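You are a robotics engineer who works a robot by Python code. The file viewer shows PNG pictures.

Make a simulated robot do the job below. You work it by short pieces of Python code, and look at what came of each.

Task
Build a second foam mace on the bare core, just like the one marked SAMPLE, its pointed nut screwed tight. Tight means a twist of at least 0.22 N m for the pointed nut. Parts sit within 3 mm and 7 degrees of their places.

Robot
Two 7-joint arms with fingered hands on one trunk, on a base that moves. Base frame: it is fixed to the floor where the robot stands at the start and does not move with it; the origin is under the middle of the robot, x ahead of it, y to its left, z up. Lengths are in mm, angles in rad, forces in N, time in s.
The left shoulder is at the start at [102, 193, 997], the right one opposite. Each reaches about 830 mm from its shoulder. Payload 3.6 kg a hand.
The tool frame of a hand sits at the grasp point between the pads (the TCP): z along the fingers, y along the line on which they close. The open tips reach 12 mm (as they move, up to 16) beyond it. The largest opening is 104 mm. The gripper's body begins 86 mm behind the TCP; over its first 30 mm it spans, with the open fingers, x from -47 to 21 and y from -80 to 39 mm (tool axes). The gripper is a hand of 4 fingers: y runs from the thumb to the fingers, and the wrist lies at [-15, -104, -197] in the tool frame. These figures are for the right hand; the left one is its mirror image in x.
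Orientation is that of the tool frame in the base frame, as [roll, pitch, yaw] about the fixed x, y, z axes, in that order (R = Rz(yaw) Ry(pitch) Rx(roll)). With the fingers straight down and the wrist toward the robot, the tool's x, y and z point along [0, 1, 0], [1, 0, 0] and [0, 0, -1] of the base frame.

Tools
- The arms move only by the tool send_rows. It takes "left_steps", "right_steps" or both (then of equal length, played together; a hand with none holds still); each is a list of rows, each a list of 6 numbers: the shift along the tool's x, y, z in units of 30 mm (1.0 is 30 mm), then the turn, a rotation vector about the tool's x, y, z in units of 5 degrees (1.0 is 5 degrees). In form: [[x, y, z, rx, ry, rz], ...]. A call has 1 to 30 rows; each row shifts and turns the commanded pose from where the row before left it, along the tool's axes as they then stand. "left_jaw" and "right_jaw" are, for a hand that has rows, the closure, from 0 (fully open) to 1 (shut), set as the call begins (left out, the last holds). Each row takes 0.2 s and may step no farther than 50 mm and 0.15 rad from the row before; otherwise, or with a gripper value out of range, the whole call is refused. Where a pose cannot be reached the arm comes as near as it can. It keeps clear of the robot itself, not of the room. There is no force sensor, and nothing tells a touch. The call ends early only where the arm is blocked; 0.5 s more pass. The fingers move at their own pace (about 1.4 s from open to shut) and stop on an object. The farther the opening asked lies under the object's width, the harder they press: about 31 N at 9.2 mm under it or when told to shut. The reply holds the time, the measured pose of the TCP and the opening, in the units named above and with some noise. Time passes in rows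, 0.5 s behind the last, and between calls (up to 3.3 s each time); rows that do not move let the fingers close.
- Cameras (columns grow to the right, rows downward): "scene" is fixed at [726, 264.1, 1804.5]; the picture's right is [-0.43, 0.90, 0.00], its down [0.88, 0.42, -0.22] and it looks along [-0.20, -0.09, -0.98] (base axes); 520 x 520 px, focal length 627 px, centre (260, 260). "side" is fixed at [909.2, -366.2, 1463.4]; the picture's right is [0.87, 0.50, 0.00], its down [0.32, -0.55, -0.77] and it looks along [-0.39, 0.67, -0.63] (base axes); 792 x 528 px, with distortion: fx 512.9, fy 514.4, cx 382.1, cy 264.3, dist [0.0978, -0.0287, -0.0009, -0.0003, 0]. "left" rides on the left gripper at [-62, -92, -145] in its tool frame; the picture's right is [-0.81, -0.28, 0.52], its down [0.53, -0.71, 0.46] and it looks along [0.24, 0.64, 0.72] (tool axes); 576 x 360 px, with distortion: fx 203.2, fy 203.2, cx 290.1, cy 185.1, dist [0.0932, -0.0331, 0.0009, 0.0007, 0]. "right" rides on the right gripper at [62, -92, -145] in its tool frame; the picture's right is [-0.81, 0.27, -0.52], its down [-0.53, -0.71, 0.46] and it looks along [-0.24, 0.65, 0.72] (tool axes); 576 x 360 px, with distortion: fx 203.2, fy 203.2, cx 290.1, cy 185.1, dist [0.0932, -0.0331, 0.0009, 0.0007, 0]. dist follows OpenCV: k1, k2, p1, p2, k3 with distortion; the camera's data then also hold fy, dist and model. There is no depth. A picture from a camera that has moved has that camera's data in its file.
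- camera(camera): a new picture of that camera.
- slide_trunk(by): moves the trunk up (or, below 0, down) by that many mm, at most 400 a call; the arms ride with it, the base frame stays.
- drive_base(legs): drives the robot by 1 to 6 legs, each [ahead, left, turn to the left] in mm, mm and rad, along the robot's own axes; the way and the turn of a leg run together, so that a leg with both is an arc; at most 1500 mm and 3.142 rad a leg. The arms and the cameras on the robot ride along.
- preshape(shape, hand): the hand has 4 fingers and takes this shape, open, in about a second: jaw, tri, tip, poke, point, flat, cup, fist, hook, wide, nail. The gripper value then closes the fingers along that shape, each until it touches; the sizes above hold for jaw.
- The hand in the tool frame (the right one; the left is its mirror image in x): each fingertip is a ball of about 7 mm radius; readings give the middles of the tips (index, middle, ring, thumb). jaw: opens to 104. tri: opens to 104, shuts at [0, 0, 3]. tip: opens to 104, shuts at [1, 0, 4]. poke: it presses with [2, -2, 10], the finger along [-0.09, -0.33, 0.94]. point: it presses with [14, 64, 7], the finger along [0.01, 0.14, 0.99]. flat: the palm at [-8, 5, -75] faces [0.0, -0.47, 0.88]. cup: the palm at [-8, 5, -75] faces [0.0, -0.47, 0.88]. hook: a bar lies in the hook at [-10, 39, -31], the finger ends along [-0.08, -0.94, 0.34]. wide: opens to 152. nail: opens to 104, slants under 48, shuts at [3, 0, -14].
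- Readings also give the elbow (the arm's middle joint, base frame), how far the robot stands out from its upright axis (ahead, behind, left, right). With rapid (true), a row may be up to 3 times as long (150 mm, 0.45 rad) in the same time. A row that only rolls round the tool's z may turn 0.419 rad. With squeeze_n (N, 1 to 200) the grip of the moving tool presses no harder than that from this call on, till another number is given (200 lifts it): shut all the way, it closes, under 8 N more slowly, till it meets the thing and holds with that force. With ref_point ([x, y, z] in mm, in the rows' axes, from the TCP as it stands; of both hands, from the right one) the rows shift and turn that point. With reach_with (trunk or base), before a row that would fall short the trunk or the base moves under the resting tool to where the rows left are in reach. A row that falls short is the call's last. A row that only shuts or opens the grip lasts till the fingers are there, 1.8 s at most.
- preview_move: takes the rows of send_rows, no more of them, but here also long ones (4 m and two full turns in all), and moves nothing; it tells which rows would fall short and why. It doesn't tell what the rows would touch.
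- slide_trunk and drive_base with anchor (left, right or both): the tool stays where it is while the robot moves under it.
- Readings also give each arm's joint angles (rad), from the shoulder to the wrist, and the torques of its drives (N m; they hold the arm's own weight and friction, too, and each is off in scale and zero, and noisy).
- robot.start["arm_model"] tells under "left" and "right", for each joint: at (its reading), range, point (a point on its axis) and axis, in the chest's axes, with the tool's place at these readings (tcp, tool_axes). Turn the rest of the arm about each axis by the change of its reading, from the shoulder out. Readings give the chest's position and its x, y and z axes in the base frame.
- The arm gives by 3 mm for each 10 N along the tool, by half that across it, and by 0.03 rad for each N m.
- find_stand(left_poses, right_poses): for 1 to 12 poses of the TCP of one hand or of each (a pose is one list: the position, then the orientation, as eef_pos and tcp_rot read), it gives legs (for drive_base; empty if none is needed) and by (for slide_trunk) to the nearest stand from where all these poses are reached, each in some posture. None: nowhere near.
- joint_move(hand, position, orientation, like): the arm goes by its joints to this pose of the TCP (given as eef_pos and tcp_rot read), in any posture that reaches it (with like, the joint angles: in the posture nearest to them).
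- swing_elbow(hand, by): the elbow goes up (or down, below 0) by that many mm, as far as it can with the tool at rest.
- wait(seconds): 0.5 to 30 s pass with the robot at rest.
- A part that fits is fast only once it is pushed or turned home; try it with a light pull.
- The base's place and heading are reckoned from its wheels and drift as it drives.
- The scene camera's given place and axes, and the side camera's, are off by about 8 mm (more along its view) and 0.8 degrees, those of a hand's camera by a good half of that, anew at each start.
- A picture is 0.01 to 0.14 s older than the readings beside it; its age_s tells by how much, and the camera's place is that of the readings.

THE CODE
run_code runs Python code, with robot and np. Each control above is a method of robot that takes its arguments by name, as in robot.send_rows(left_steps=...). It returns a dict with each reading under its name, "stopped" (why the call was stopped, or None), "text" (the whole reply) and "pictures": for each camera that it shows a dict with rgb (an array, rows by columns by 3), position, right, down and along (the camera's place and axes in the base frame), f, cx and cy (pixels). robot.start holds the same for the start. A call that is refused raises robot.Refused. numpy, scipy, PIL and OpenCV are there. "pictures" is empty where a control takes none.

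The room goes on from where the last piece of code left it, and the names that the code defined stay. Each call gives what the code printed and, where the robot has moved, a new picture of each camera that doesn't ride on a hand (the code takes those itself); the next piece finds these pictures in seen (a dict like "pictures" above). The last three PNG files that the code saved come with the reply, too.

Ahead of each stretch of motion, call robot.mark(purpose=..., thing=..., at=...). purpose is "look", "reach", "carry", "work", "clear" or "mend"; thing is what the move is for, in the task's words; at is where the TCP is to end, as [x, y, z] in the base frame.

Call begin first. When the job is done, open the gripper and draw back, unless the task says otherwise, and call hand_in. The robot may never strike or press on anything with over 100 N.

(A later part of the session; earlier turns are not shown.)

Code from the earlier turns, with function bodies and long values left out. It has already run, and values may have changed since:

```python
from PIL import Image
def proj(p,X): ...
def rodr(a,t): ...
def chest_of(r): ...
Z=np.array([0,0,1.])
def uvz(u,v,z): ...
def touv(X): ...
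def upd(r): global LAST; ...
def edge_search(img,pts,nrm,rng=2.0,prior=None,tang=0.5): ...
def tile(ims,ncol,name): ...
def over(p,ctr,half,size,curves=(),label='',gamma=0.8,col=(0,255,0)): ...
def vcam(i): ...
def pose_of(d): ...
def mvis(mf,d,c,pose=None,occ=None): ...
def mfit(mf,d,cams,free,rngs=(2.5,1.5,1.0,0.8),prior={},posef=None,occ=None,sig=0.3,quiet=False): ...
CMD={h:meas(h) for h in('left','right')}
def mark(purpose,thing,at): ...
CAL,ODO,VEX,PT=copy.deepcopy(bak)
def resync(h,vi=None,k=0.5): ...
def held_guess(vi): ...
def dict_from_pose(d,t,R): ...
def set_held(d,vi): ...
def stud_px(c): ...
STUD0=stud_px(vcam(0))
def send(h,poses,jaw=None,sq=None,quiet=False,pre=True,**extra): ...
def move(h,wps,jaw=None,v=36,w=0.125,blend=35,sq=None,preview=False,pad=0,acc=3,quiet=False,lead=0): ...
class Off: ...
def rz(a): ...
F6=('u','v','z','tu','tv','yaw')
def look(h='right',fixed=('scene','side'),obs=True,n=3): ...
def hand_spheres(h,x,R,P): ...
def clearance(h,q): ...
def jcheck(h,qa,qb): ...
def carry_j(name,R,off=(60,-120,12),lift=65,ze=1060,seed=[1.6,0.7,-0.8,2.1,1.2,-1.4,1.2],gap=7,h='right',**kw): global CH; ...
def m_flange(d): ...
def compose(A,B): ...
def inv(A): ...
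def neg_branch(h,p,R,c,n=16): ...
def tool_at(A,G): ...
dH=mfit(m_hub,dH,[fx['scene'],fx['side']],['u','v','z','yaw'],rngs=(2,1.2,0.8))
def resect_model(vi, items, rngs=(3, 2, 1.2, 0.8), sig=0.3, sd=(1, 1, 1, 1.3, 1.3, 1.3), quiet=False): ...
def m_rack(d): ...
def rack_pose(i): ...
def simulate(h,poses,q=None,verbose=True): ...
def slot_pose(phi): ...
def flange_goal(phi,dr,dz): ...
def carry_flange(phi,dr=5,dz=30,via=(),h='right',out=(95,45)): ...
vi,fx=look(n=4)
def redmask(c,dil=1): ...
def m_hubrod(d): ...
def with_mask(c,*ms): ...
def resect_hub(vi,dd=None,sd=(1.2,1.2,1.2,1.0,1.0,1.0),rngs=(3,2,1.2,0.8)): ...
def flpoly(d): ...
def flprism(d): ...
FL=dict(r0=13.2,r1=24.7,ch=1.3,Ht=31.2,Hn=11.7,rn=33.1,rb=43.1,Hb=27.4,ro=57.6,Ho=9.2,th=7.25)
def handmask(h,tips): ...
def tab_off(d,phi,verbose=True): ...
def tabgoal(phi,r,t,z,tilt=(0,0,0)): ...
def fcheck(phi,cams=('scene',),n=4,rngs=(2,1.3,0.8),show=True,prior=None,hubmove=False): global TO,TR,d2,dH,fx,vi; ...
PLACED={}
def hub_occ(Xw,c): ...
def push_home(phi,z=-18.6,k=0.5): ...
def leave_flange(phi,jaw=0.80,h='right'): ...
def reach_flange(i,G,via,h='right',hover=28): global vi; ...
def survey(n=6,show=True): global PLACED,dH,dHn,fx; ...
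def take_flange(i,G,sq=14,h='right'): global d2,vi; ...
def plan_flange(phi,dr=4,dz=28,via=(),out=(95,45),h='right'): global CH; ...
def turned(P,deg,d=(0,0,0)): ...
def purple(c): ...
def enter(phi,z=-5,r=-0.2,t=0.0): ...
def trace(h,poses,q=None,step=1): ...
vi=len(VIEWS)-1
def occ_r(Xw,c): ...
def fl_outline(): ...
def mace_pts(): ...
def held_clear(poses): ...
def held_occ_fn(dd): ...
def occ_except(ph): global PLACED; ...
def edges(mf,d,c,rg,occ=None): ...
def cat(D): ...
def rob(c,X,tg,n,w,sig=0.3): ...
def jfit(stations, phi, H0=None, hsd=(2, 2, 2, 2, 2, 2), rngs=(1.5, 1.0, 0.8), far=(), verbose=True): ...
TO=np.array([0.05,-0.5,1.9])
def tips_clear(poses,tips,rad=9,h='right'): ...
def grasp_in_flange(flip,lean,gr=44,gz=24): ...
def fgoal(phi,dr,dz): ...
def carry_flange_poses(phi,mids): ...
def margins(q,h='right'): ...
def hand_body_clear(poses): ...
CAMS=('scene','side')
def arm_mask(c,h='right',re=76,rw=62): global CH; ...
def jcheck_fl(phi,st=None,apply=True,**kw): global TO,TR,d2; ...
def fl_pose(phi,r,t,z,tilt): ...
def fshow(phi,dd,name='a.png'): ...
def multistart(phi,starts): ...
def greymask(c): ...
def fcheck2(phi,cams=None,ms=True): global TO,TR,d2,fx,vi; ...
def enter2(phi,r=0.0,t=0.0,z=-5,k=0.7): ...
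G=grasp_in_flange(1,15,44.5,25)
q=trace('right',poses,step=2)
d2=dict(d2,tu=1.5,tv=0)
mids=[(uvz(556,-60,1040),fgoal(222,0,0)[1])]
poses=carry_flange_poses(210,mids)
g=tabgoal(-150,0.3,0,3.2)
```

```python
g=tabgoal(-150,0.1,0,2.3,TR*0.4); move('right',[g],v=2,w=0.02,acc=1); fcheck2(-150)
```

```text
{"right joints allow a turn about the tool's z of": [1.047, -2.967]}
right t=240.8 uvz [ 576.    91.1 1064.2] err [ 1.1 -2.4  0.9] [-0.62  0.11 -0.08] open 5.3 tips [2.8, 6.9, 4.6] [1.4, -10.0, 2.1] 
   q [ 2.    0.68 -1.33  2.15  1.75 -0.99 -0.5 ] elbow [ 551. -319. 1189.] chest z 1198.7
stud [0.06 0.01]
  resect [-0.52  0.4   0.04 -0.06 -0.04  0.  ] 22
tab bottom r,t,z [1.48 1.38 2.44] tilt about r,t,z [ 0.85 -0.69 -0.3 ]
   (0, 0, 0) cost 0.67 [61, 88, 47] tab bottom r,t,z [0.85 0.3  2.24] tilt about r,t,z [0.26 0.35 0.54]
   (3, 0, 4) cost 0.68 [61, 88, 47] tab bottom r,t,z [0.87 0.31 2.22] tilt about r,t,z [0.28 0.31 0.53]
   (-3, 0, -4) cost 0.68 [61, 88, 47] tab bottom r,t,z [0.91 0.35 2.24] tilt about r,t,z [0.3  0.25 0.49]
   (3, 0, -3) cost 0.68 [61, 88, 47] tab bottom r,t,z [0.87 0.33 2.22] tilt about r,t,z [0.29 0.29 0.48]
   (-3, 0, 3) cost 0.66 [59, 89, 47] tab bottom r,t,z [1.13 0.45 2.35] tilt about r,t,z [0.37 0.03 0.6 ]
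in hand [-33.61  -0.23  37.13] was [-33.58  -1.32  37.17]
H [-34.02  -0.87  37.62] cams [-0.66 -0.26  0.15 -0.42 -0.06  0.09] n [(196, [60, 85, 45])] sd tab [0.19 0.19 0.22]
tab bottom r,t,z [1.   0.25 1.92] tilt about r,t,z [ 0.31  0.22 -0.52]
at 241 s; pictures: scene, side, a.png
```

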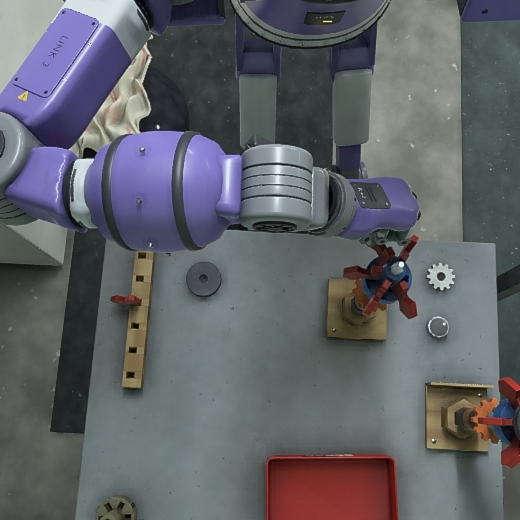

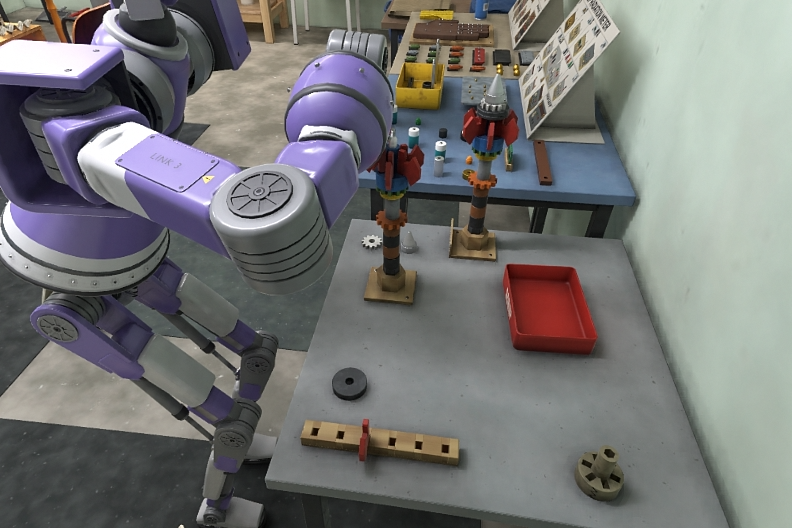

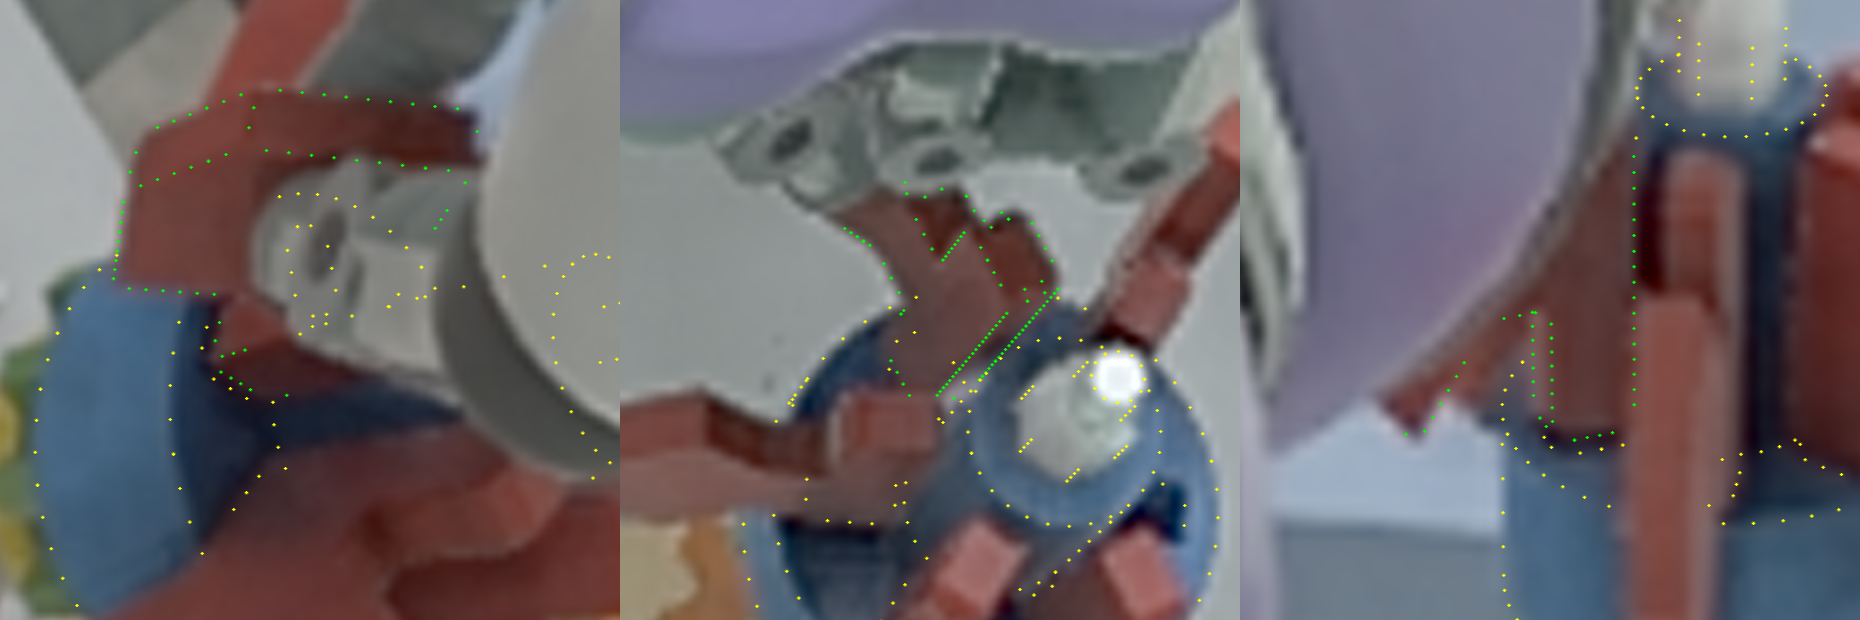

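```python
enter2(-150,r=0.0,t=-0.05,k=0.0)
```

```text
{"right joints allow a turn about the tool's z of": [1.047, -2.967]}
right t=241.7 uvz [ 576.7   92.8 1058.2] err [ 2.  -0.2  1.5] [-0.14 -0.1  -0.16] open 5.0 tips [1.2, 7.1, 4.0] [1.4, -10.0, 2.1] 
   q [ 1.99  0.68 -1.34  2.15  1.73 -0.98 -0.51] elbow [ 555. -314. 1183.] chest z 1198.7
stud [-2.06  2.31]
  resect [-0.91 -0.98  0.3   0.16 -0.14  0.05] 15
tab bottom r,t,z [-0.28  0.07 -3.69] tilt about r,t,z [ 0.33  0.34 -0.52]
   (0, 0, 0) cost 0.56 [53, 50, 20] tab bottom r,t,z [-2.05  0.58 -4.43] tilt about r,t,z [-4.34  1.56 -9.91]
   (3, 0, 4) cost 0.59 [37, 39, 21] tab bottom r,t,z [-2.1  -1.36 -5.34] tilt about r,t,z [ 0.77  0.65 -0.15]
   (-3, 0, -4) cost 0.50 [51, 50, 20] tab bottom r,t,z [-2.2   0.61 -4.52] tilt about r,t,z [ -4.33   1.7  -10.12]
   (3, 0, -3) cost 0.61 [42, 37, 21] tab bottom r,t,z [-2.04 -0.65 -4.97] tilt about r,t,z [ 1.33  1.03 -3.1 ]
   (-3, 0, 3) cost 0.54 [51, 43, 19] tab bottom r,t,z [-2.13  0.16 -4.23] tilt about r,t,z [-4.74  1.91 -9.15]
in hand [-35.49  -5.85  38.17] was [-34.02  -0.87  37.62]
H [-35.42  -6.23  38.37] cams [-0.87 -0.99  0.37  0.28 -0.18  0.13] n [(112, [50, 52, 20])] sd tab [0.31 0.28 0.33]
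tab bottom r,t,z [-2.13  0.76 -4.7 ] tilt about r,t,z [ -4.19   1.4  -10.64]
at 242 s; pictures: scene, side, a.png
```

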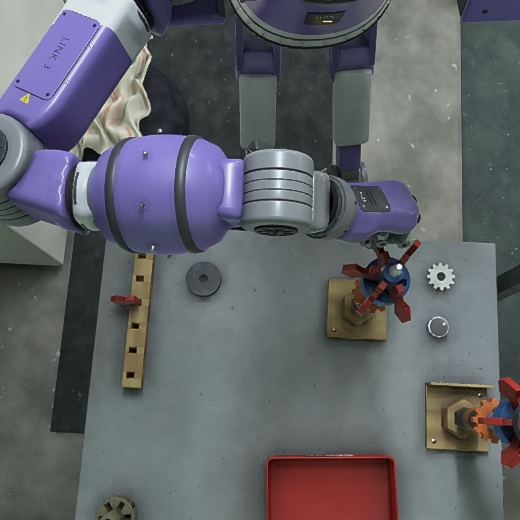

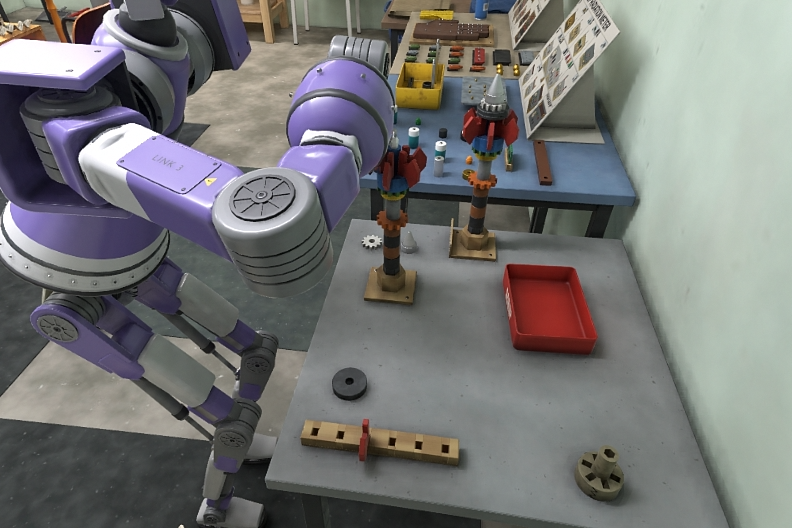

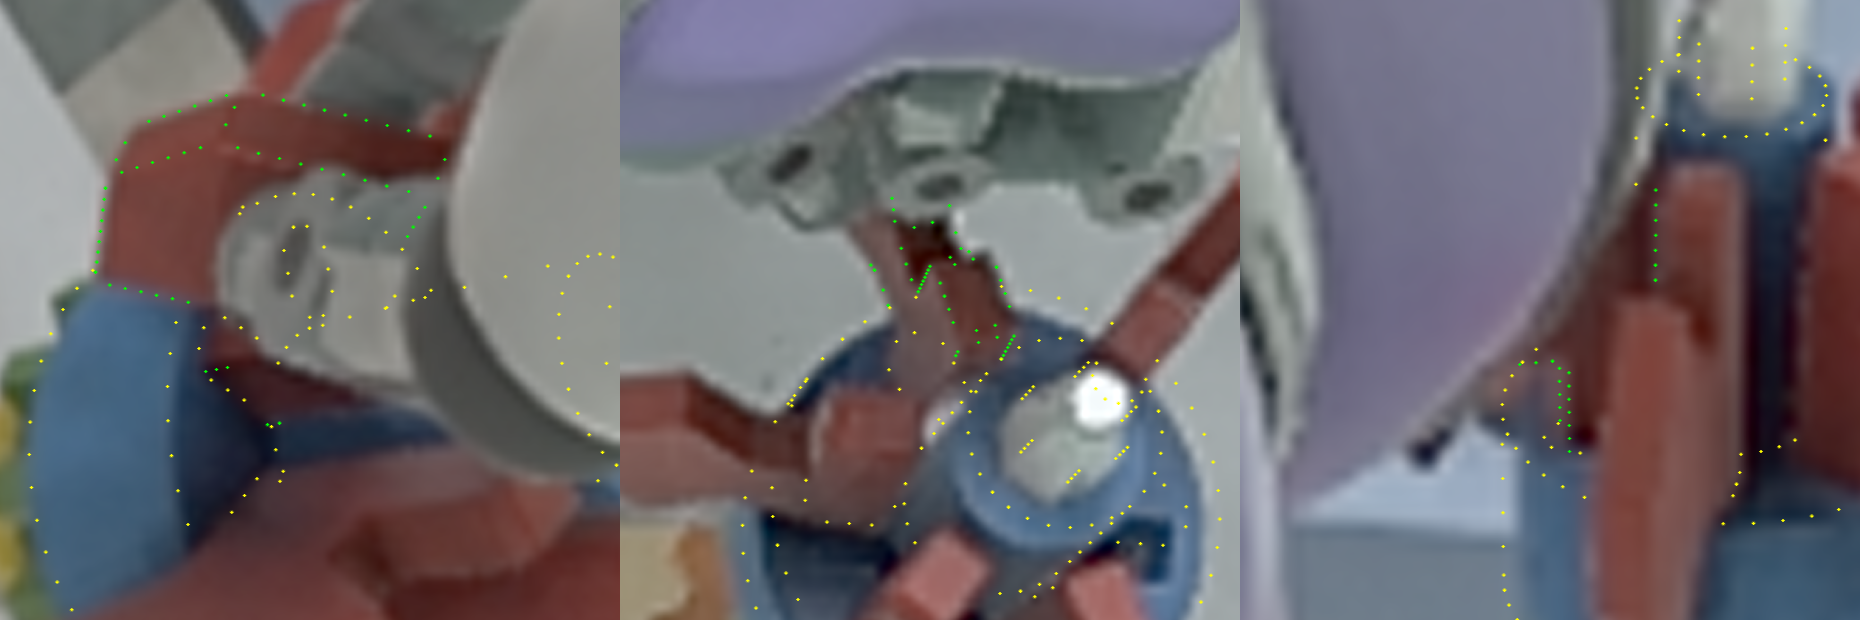

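```python
def m_head(d):
    o=list(m_hubrod(d))
    for ph in PLACED:
        Rl=rodr([0,1,0],np.radians(2.0)); Rz_=rz(ph-30); o.append(Off(flprism(FL),np.array([0,0,-d['hs']])+Rz_@np.array([-0.9,0,0.8]),Rz_@Rl))
    return o
print({k:(round(v,2) if isinstance(v,float) else v) for k,v in dH.items() if k[0]!='_'})
sc=dict(fx['scene'],mask=purple(fx['scene'])); sd=dict(fx['side'],mask=purple(fx['side']))
res=[]
for yw in(28,24,20,16):
    d=dict(dH,u=dH['u']+2.5,v=dH['v']-2.5,yaw=yw,tu=dH.get('tu',0)+0.4,tv=dH.get('tv',0)+0.4)
    d=mfit(m_head,d,[sc,sd],['u','v','z','yaw','tu','tv'],rngs=(3,2,1.3,0.8),prior=dict(z=0.3,tu=0.5,tv=0.5)); res.append(d)
dh=min(res,key=lambda d:d['_cost'])
ims=[]
for c in(sc,sd):
    x=mvis(m_head,dh,c); ctr=proj(c,pose_of(dH)[0]-Z*15)[0]; ims.append(over(c,ctr,75*c['f']/np.linalg.norm(c['position']-pose_of(dH)[0]),900,[x[2][x[4]]],gamma=0.65))
tile(ims,2,'a.png'); c=vcam(vi); Image.fromarray(over(c,np.array([310,220.]),80,1000,[],gamma=0.65)).save('b.png')
```

```text
{'u': 614.53, 'v': 111.11, 'z': 1062.17, 'Rs': 12.18, 'af': 12.3, 'hs': 45.15, 'h': 70.86, 'Ro': 29.77, 's0': 13.37, 's1': 25.28, 'sw': 8.21, 'yaw': 27.84, 'tu': 0.12, 'tv': 0}
u=617.28(0.05) v=109.00(0.06) z=1062.32(0.10) yaw=29.23(0.06) tu=0.25(0.09) tv=0.07(0.08) n [430, 365] cost 0.76
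u=617.35(0.05) v=108.85(0.05) z=1062.37(0.08) yaw=21.31(0.05) tu=0.37(0.08) tv=0.33(0.07) n [502, 434] cost 0.77
u=617.35(0.05) v=108.84(0.05) z=1062.37(0.08) yaw=21.30(0.05) tu=0.39(0.08) tv=0.33(0.07) n [498, 435] cost 0.77
u=617.35(0.05) v=108.84(0.05) z=1062.37(0.08) yaw=21.28(0.05) tu=0.39(0.08) tv=0.33(0.07) n [494, 433] cost 0.77
at 242 s; pictures: a.png, b.png
```

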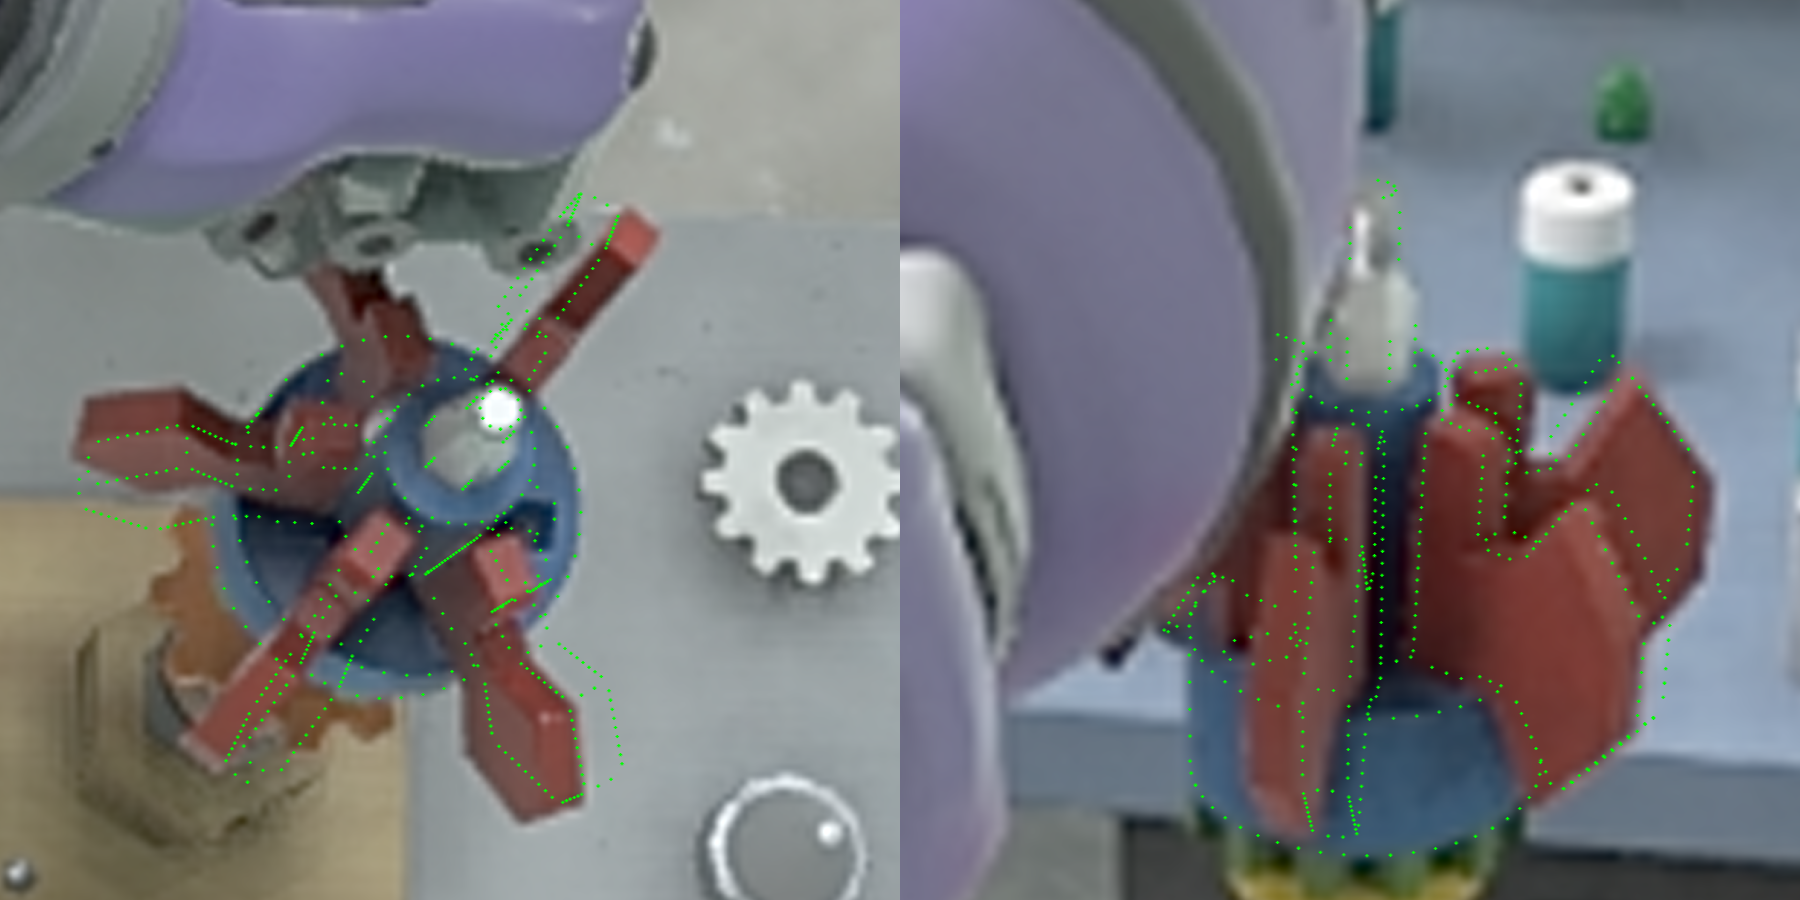

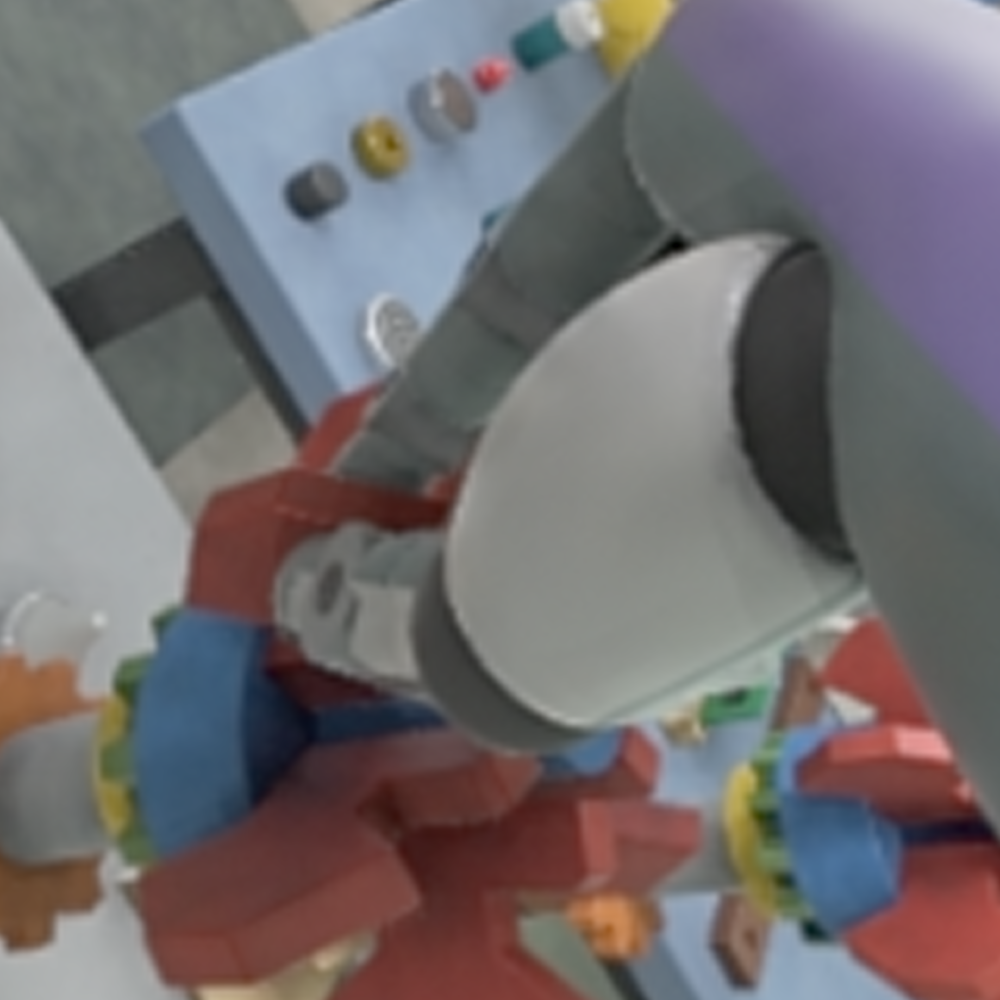

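```python
g=tabgoal(-150,0.0,0,-8,(-0.5,0,-1.5)); print((touv(g[0])-touv(CMD['right'][0])).round(1)); simulate('right',[g]); mark('work','red flange',g[0])
move('right',[g],v=2,w=0.04,acc=2)
def headfit(yaws=(21,25,29,33),show=True,name='c.png'):
    sc=dict(fx['scene'],mask=purple(fx['scene'])); sd=dict(fx['side'],mask=purple(fx['side'])); res=[]
    d0=mfit(m_hubrod,dH,[with_mask(c,redmask(c,1)) for c in(sc,sd)],['u','v'],rngs=(4,3,2,1),quiet=True)
    for yw in yaws:
        d=mfit(m_head,dict(d0,yaw=yw),[sc,sd],['u','v','z','yaw','tu','tv'],rngs=(2,1.3,0.8),prior=dict(z=0.3,tu=0.5,tv=0.5),quiet=True); res.append(d)
        print('  head',[round(d[k],2) for k in('u','v','z','yaw','tu','tv')],d['_n'],'%.2f'%d['_cost'])
    dh=min(res,key=lambda d:d['_cost']*1-0.0005*sum(d['_n']))
    if show:
        ims=[]
        for c in(sc,sd):
            x=mvis(m_head,dh,c); ctr=proj(c,pose_of(dH)[0]-Z*15)[0]; ims.append(over(c,ctr,75*c['f']/np.linalg.norm(c['position']-pose_of(dH)[0]),800,[x[2][x[4]]],gamma=0.65))
        tile(ims,2,name)
    return dh
fcheck2(-150); dh=headfit()
```

```text
[-1.  -1.1 -2.8]
end q [ 2.    0.62 -1.34  2.07  1.85 -1.08 -0.7 ] elbow [ 560. -301. 1188.] min margin 0.44 err 0.0 torso 306 clear [-22. 177. 282.]
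{"right joints allow a turn about the tool's z of": [1.396, -2.793]}
right t=243.5 uvz [ 576.3   92.7 1054.9] err [ 2.4  0.8 -0.2] [ 0.37 -0.04 -0.2 ] open 3.8 tips [4.0, 6.3, 3.3] [3.4, -8.8, 2.1] 
   q [ 1.99  0.63 -1.32  2.07  1.84 -1.08 -0.7 ] elbow [ 560. -298. 1183.] chest z 1198.7
stud [ 0.13 -0.14]
  resect [ 0.3  -0.6   0.55  0.12  0.09 -0.03] 18
tab bottom r,t,z [-0.69  0.56 -7.83] tilt about r,t,z [-0.77  0.32 -1.73]
   (0, 0, 0) cost 0.73 [49, 88, 14] tab bottom r,t,z [ 1.99  1.95 -6.71] tilt about r,t,z [ 4.23 -1.6   4.82]
   (3, 0, 4) cost 0.72 [49, 87, 14] tab bottom r,t,z [ 2.01  1.93 -6.66] tilt about r,t,z [ 4.21 -1.64  4.89]
   (-3, 0, -4) cost 0.66 [37, 57, 17] tab bottom r,t,z [ 2.42  2.16 -7.41] tilt about r,t,z [-2.   -2.49 -2.24]
   (3, 0, -3) cost 0.82 [52, 88, 13] tab bottom r,t,z [ 1.78  1.85 -6.95] tilt about r,t,z [ 4.28 -1.54  4.39]
   (-3, 0, 3) cost 0.48 [29, 33, 14] tab bottom r,t,z [ 2.34  0.46 -4.5 ] tilt about r,t,z [-4.56 -1.59  6.42]
in hand [-33.83  -4.38  35.17] was [-35.42  -6.23  38.37]
H [-33.4   -5.04  33.36] cams [-0.24 -0.17  2.95 -0.25  0.61  0.32] n [(207, [28, 32, 14])] sd tab [0.34 0.36 0.41]
tab bottom r,t,z [ 2.17  0.02 -4.9 ] tilt about r,t,z [-4.82 -1.43  6.57]
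  head [614.77, 110.69, 1062.75, 20.38, 0.24, -0.24] [421, 277] 0.82
  head [614.45, 110.98, 1062.36, 28.01, 0.03, 0.03] [519, 371] 0.73
  head [614.44, 111.0, 1062.34, 28.03, 0.02, 0.02] [517, 369] 0.73
  head [614.39, 110.71, 1062.12, 29.93, 0.15, 0.11] [447, 329] 0.86
at 244 s; pictures: scene, side, a.png, c.png
```

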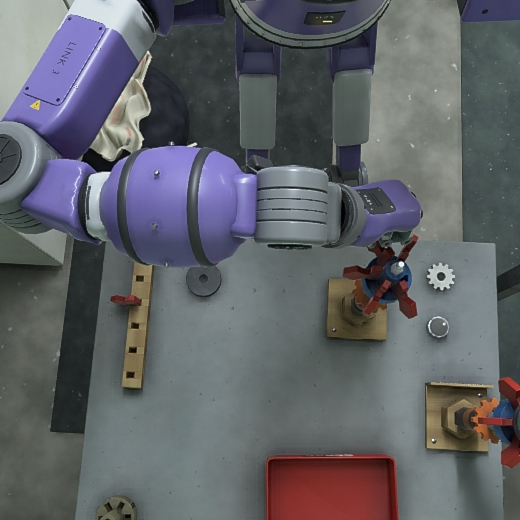

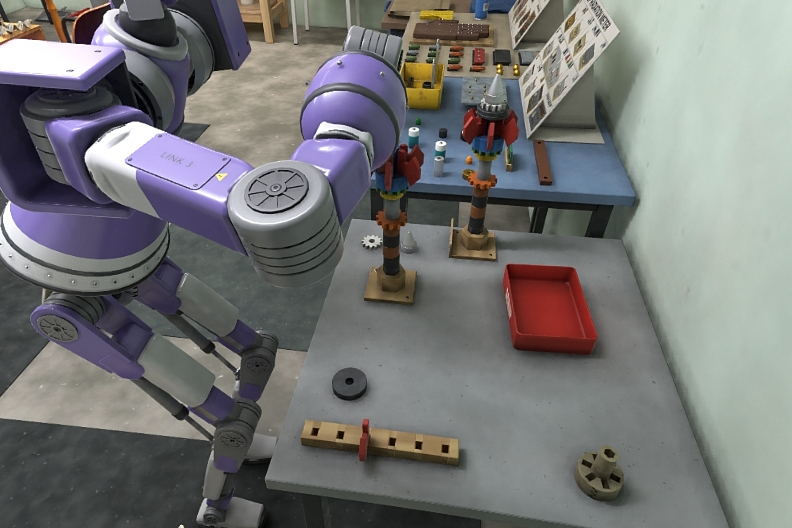

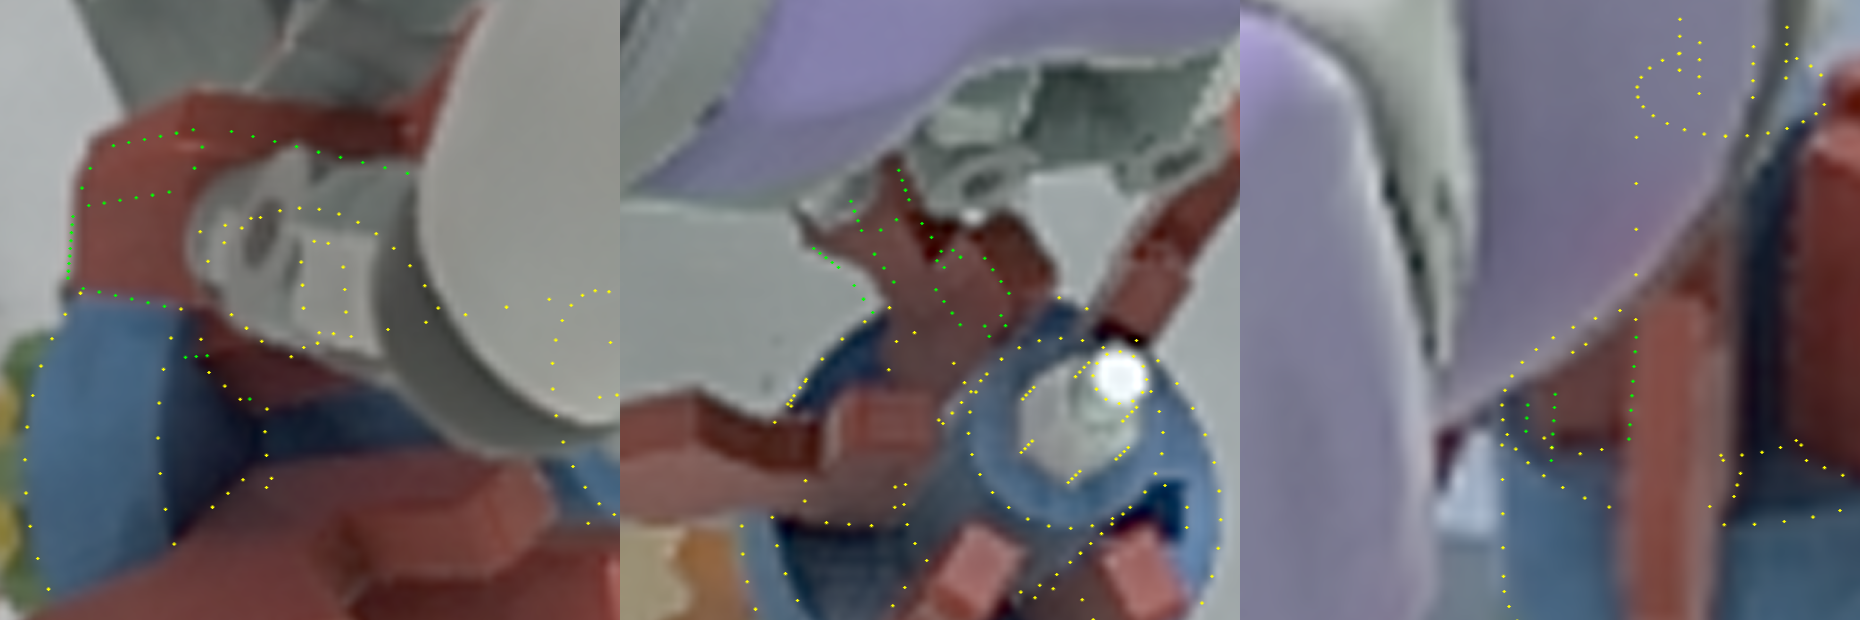

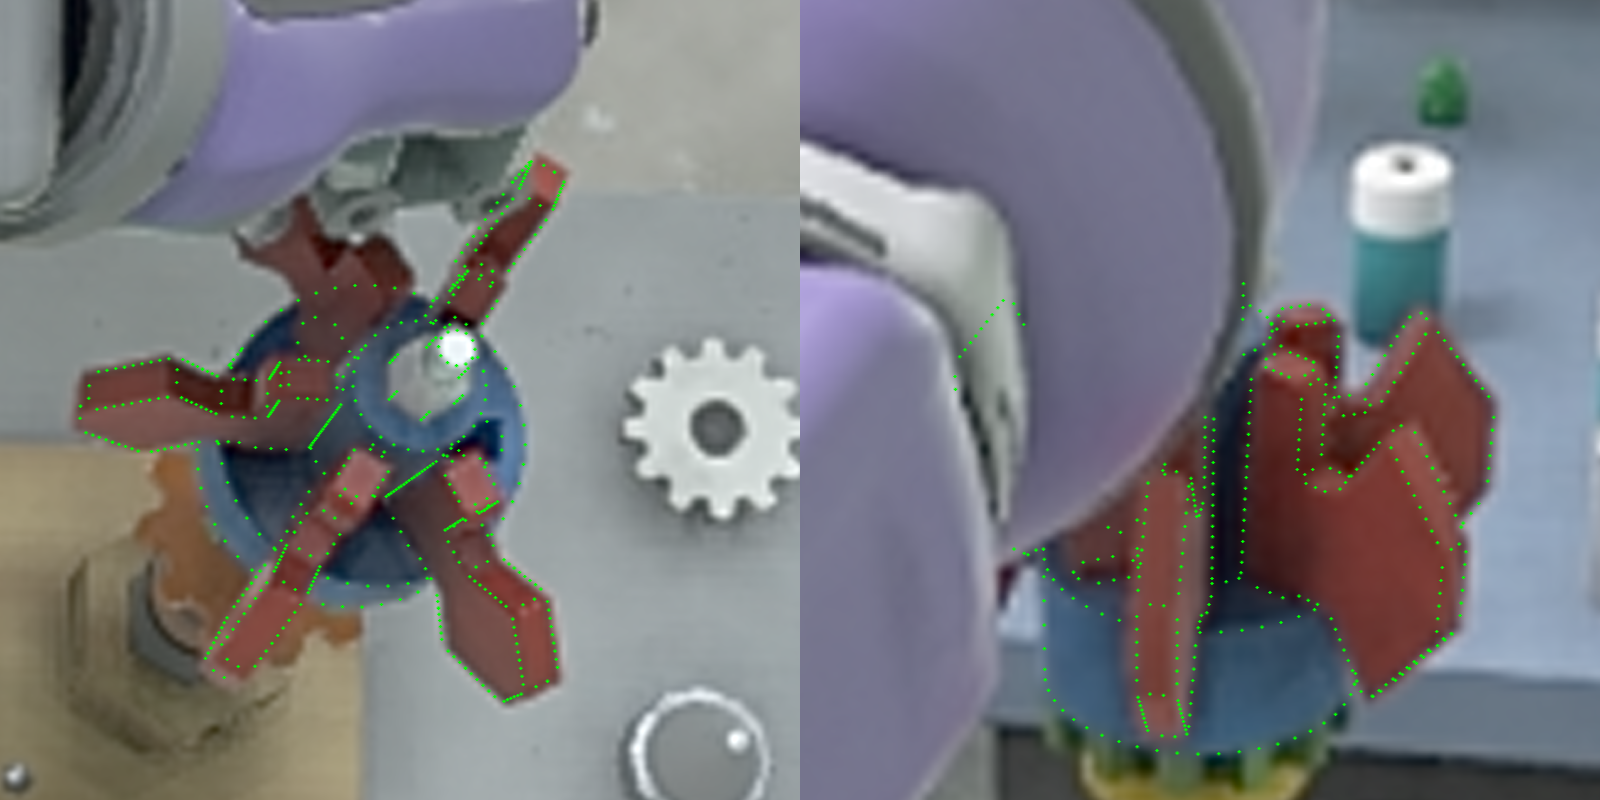

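```python
VEX[vi]=np.array([0.3,-0.6,0.55,0.12,0.09,-0.03])
for k,c in fx.items(): c['mask']=purple(c)|~redmask(c,2)
d=dict_from_pose(FL,*fl_pose(-150,0.6,0.7,-8.2,(4.2,-1.2,4.5)))
d1=mfit(m_flange,d,[fx['scene']],F6,rngs=(1.3,0.8),prior=dict(u=.5,v=.5,tu=2,tv=2,yaw=2,z=1),occ=hub_occ); tab_off(d1,-150)
set_held(d,vi); r=jfit([(vi,fx)],-150,rngs=(1.3,1,0.8)); fshow(-150,r[0])
```

```text
u=612.81(0.31) v=112.27(0.32) z=1025.89(0.93) tu=-2.93(0.36) tv=-1.12(0.36) yaw=-149.00(0.78) n [60] cost 0.60
tab bottom r,t,z [ 0.5   0.28 -8.8 ] tilt about r,t,z [ 3.21 -0.53  3.19]
in hand [-34.45  -2.77  39.22] was [-33.4   -5.04  33.36]
H [-33.83  -3.63  36.27] cams [-0.24 -0.07  2.96 -0.04  0.62  0.36] n [(202, [50, 66, 9])] sd tab [0.28 0.34 0.31]
tab bottom r,t,z [ 0.6   0.34 -7.88] tilt about r,t,z [ 3.13 -0.22  4.8 ]
at 244 s; pictures: a.png
```

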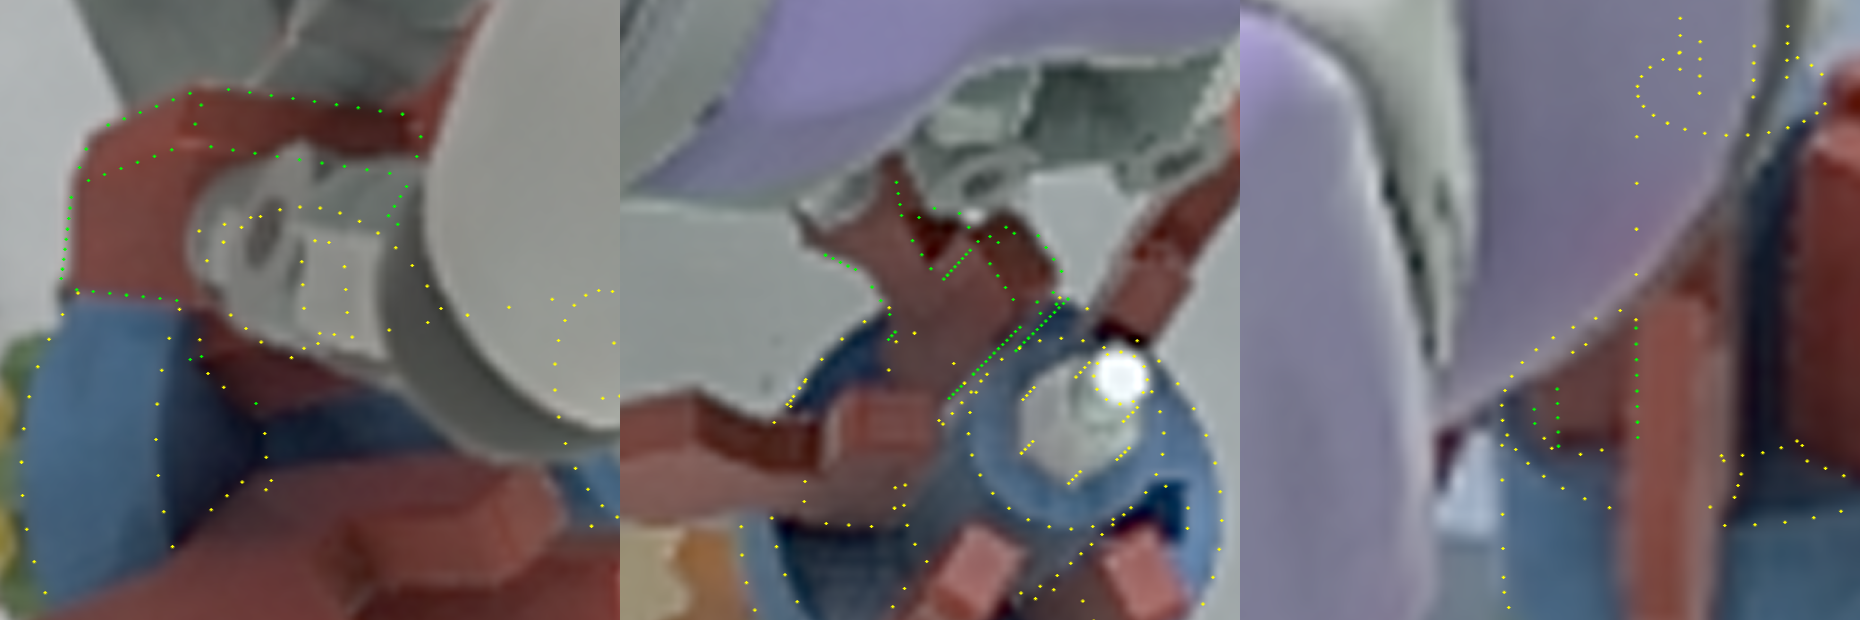

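```python
def escore(mf,d,cams,occ=None):
    o=[]
    for c in cams:
        Xw,T,a,n,vis=mvis(mf,d,c,occ=occ)
        if not vis.any(): o.append(0); continue
        of,s=edge_search(c['rgb'].astype(np.float32),a[vis],n[vis],1.2); o.append(float((np.minimum(s/10,1)*np.exp(-(of/0.5)**2)).sum()))
    return np.array(o)
def wide_fit(phi,base,n=24,sd=(1,1,2.5,3,3,4),seed=0,cams=None):
    rng=np.random.default_rng(seed); res=[]; cams=cams or [vcam(vi)]+list(fx.values())
    for i in range(n):
        x=np.array(base)+rng.normal(size=6)*np.array(sd)*(i>0)
        d=dict_from_pose(FL,*fl_pose(phi,*x[:3],x[3:])); d=mfit(m_flange,d,cams,F6,rngs=(2.5,1.5,0.8),prior=dict(tu=4,tv=4,yaw=4,z=3),occ=hub_occ,quiet=True)
        res.append((escore(m_flange,d,cams,hub_occ),d))
    res.sort(key=lambda x:-x[0].sum())
    for s,d in res[:6]: print(s.round(0),end=' '); tab_off(d,phi)
    return res[0][1]
for k,c in fx.items(): c['mask']=purple(c)|~redmask(c,3)
db=wide_fit(-150,[1,0.5,-6,3.5,1,4.5]); fshow(-150,db)
```

```text
[35. 56.  9.] tab bottom r,t,z [ 1.2   1.29 -5.17] tilt about r,t,z [3.12 0.94 5.5 ]
[35. 56.  9.] tab bottom r,t,z [ 1.19  1.26 -5.19] tilt about r,t,z [3.12 0.96 5.63]
[35. 56.  9.] tab bottom r,t,z [ 1.15  1.18 -5.23] tilt about r,t,z [3.05 1.04 5.7 ]
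[35. 56.  9.] tab bottom r,t,z [ 1.19  1.24 -5.15] tilt about r,t,z [3.09 0.98 5.7 ]
[35. 55.  9.] tab bottom r,t,z [ 1.36  1.43 -5.12] tilt about r,t,z [3.23 0.77 5.6 ]
[34. 55.  9.] tab bottom r,t,z [ 1.37  1.44 -5.12] tilt about r,t,z [3.24 0.76 5.6 ]
at 244 s; pictures: a.png
```

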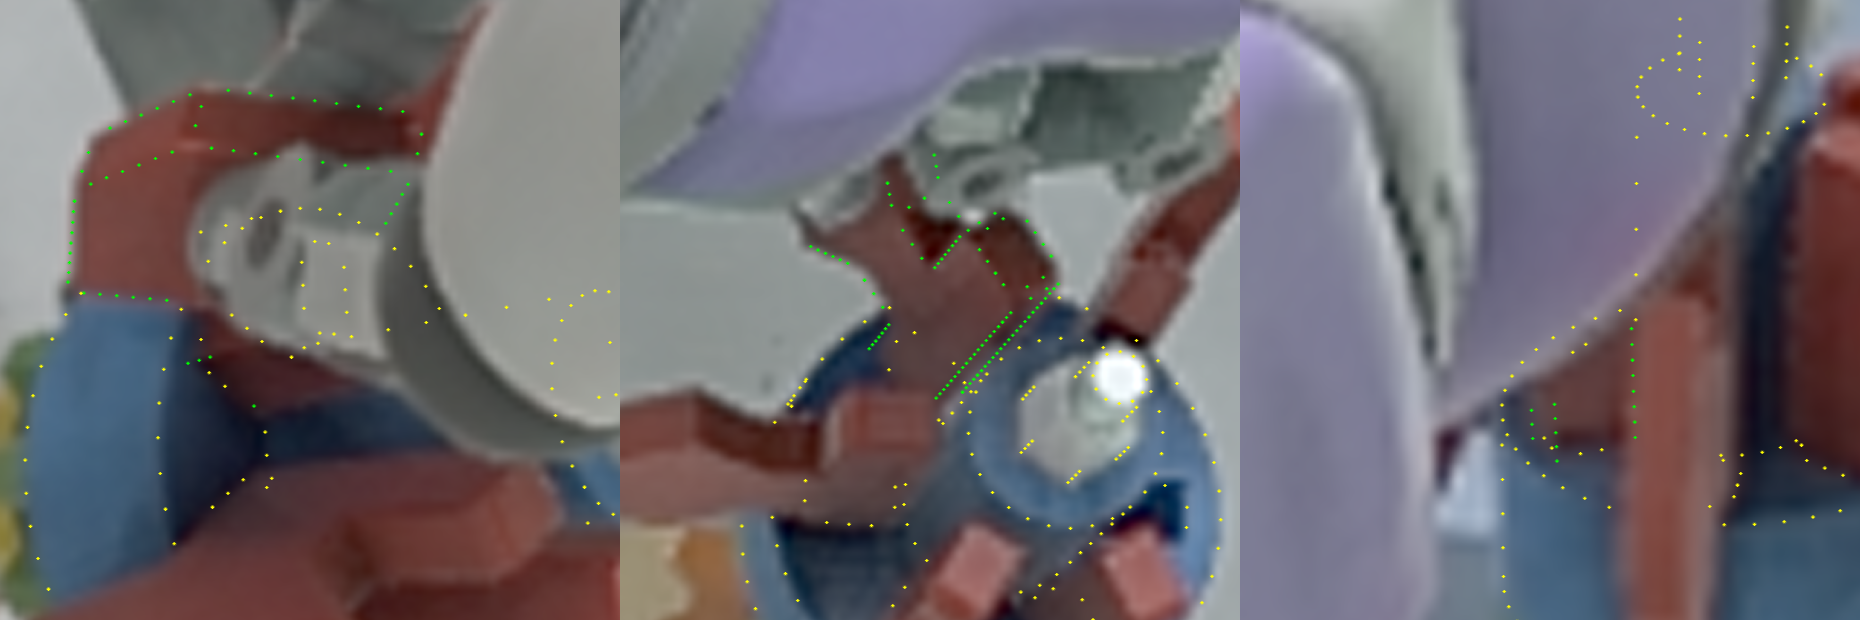

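```python
set_held(dict_from_pose(FL,*fl_pose(-150,0.7,0.7,-5.7,(3.1,1.0,5.4))),vi); resync('right',vi,1.0)
g1=tabgoal(-150,0.3,0.2,-9,(1.2,0.8,2.3)); g=tabgoal(-150,0.1,0.1,-18.3,(0.8,0.8,2.0)); print((touv(g[0])-touv(CMD['right'][0])).round(1)); mark('work','red flange',g[0])
move('right',[g1,g],v=3.5,w=0.03,acc=1,blend=2,sq=8,jaw=1.0)
def fcheck3(phi,n=10):
    global vi,fx,d2,TO,TR
    vi,fx=look(fixed=CAMS,n=4); VEX[vi]=np.zeros(6)
    s=stud_px(fx['scene']); print('stud',None if s is None else (s-STUD0).round(2))
    resect_model(vi,[(m_head,dH)],sd=(1.2,1.2,1.2,1,1,1)); mf,d=held_guess(vi); d.update(FL); TO,TR=tab_off(d,phi)
    for k,c in fx.items(): c['mask']=purple(c)|~redmask(c,3)|(greymask(c) if k=='side' else False)
    d2=wide_fit(phi,np.r_[TO,TR],n=n,sd=(1,1,1.5,3,2,4)); set_held(d2,vi); TO,TR=tab_off(d2,phi,False); resync('right',vi,1.0); fshow(phi,d2)
fcheck3(-150); dh=headfit(show=False)
```

```text
in hand [-34.52  -2.68  35.88] was [-34.45  -2.77  39.22]
[  0.7   0.7 -12.4]
{"right joints allow a turn about the tool's z of": [1.222, -2.967]}
right t=244.9 uvz [ 577.2   92.  1043.4] err [ 1.9 -0.2  0.7] [-0.17 -0.18  0.35] open 3.6 tips [1.4, 6.3, 3.8] [2.1, -8.7, 2.9] 
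   q [ 1.95  0.65 -1.34  2.09  1.8  -1.03 -0.66] elbow [ 557. -307. 1173.] chest z 1198.8
stud [0.17 2.06]
  resect [-0.35 -2.19  2.03  0.32 -0.33 -0.07] 193
tab bottom r,t,z [  1.22  -1.77 -17.31] tilt about r,t,z [0.95 0.87 2.5 ]
[33. 24.  0.] tab bottom r,t,z [ -0.45  -0.58 -17.23] tilt about r,t,z [ 0.56  1.01 -0.43]
[29. 24.  0.] tab bottom r,t,z [ -1.     0.26 -18.04] tilt about r,t,z [-0.14  1.01 -3.93]
[28. 23.  0.] tab bottom r,t,z [ -2.06  -0.89 -18.73] tilt about r,t,z [-1.15  2.17 -3.77]
[24. 26.  0.] tab bottom r,t,z [  0.21  -1.03 -20.04] tilt about r,t,z [-0.94 -0.07 -1.31]
[25. 22.  0.] tab bottom r,t,z [  0.92  -2.58 -17.37] tilt about r,t,z [ 3.69 -0.55  7.81]
[26. 20.  0.] tab bottom r,t,z [  0.43  -2.71 -17.55] tilt about r,t,z [3.6  0.01 7.31]
in hand [-36.18  -4.94  36.02] was [-34.52  -2.68  35.88]
  head [617.29, 111.15, 1062.78, 21.92, 0.12, 0.0] [419, 256] 0.77
  head [616.92, 111.28, 1062.58, 27.6, 0.01, 0.35] [499, 340] 0.76
  head [616.92, 111.29, 1062.57, 27.61, -0.0, 0.35] [498, 337] 0.76
  head [616.75, 111.42, 1061.75, 31.13, 0.05, 0.36] [405, 320] 0.82
at 245 s; pictures: scene, side, a.png
```

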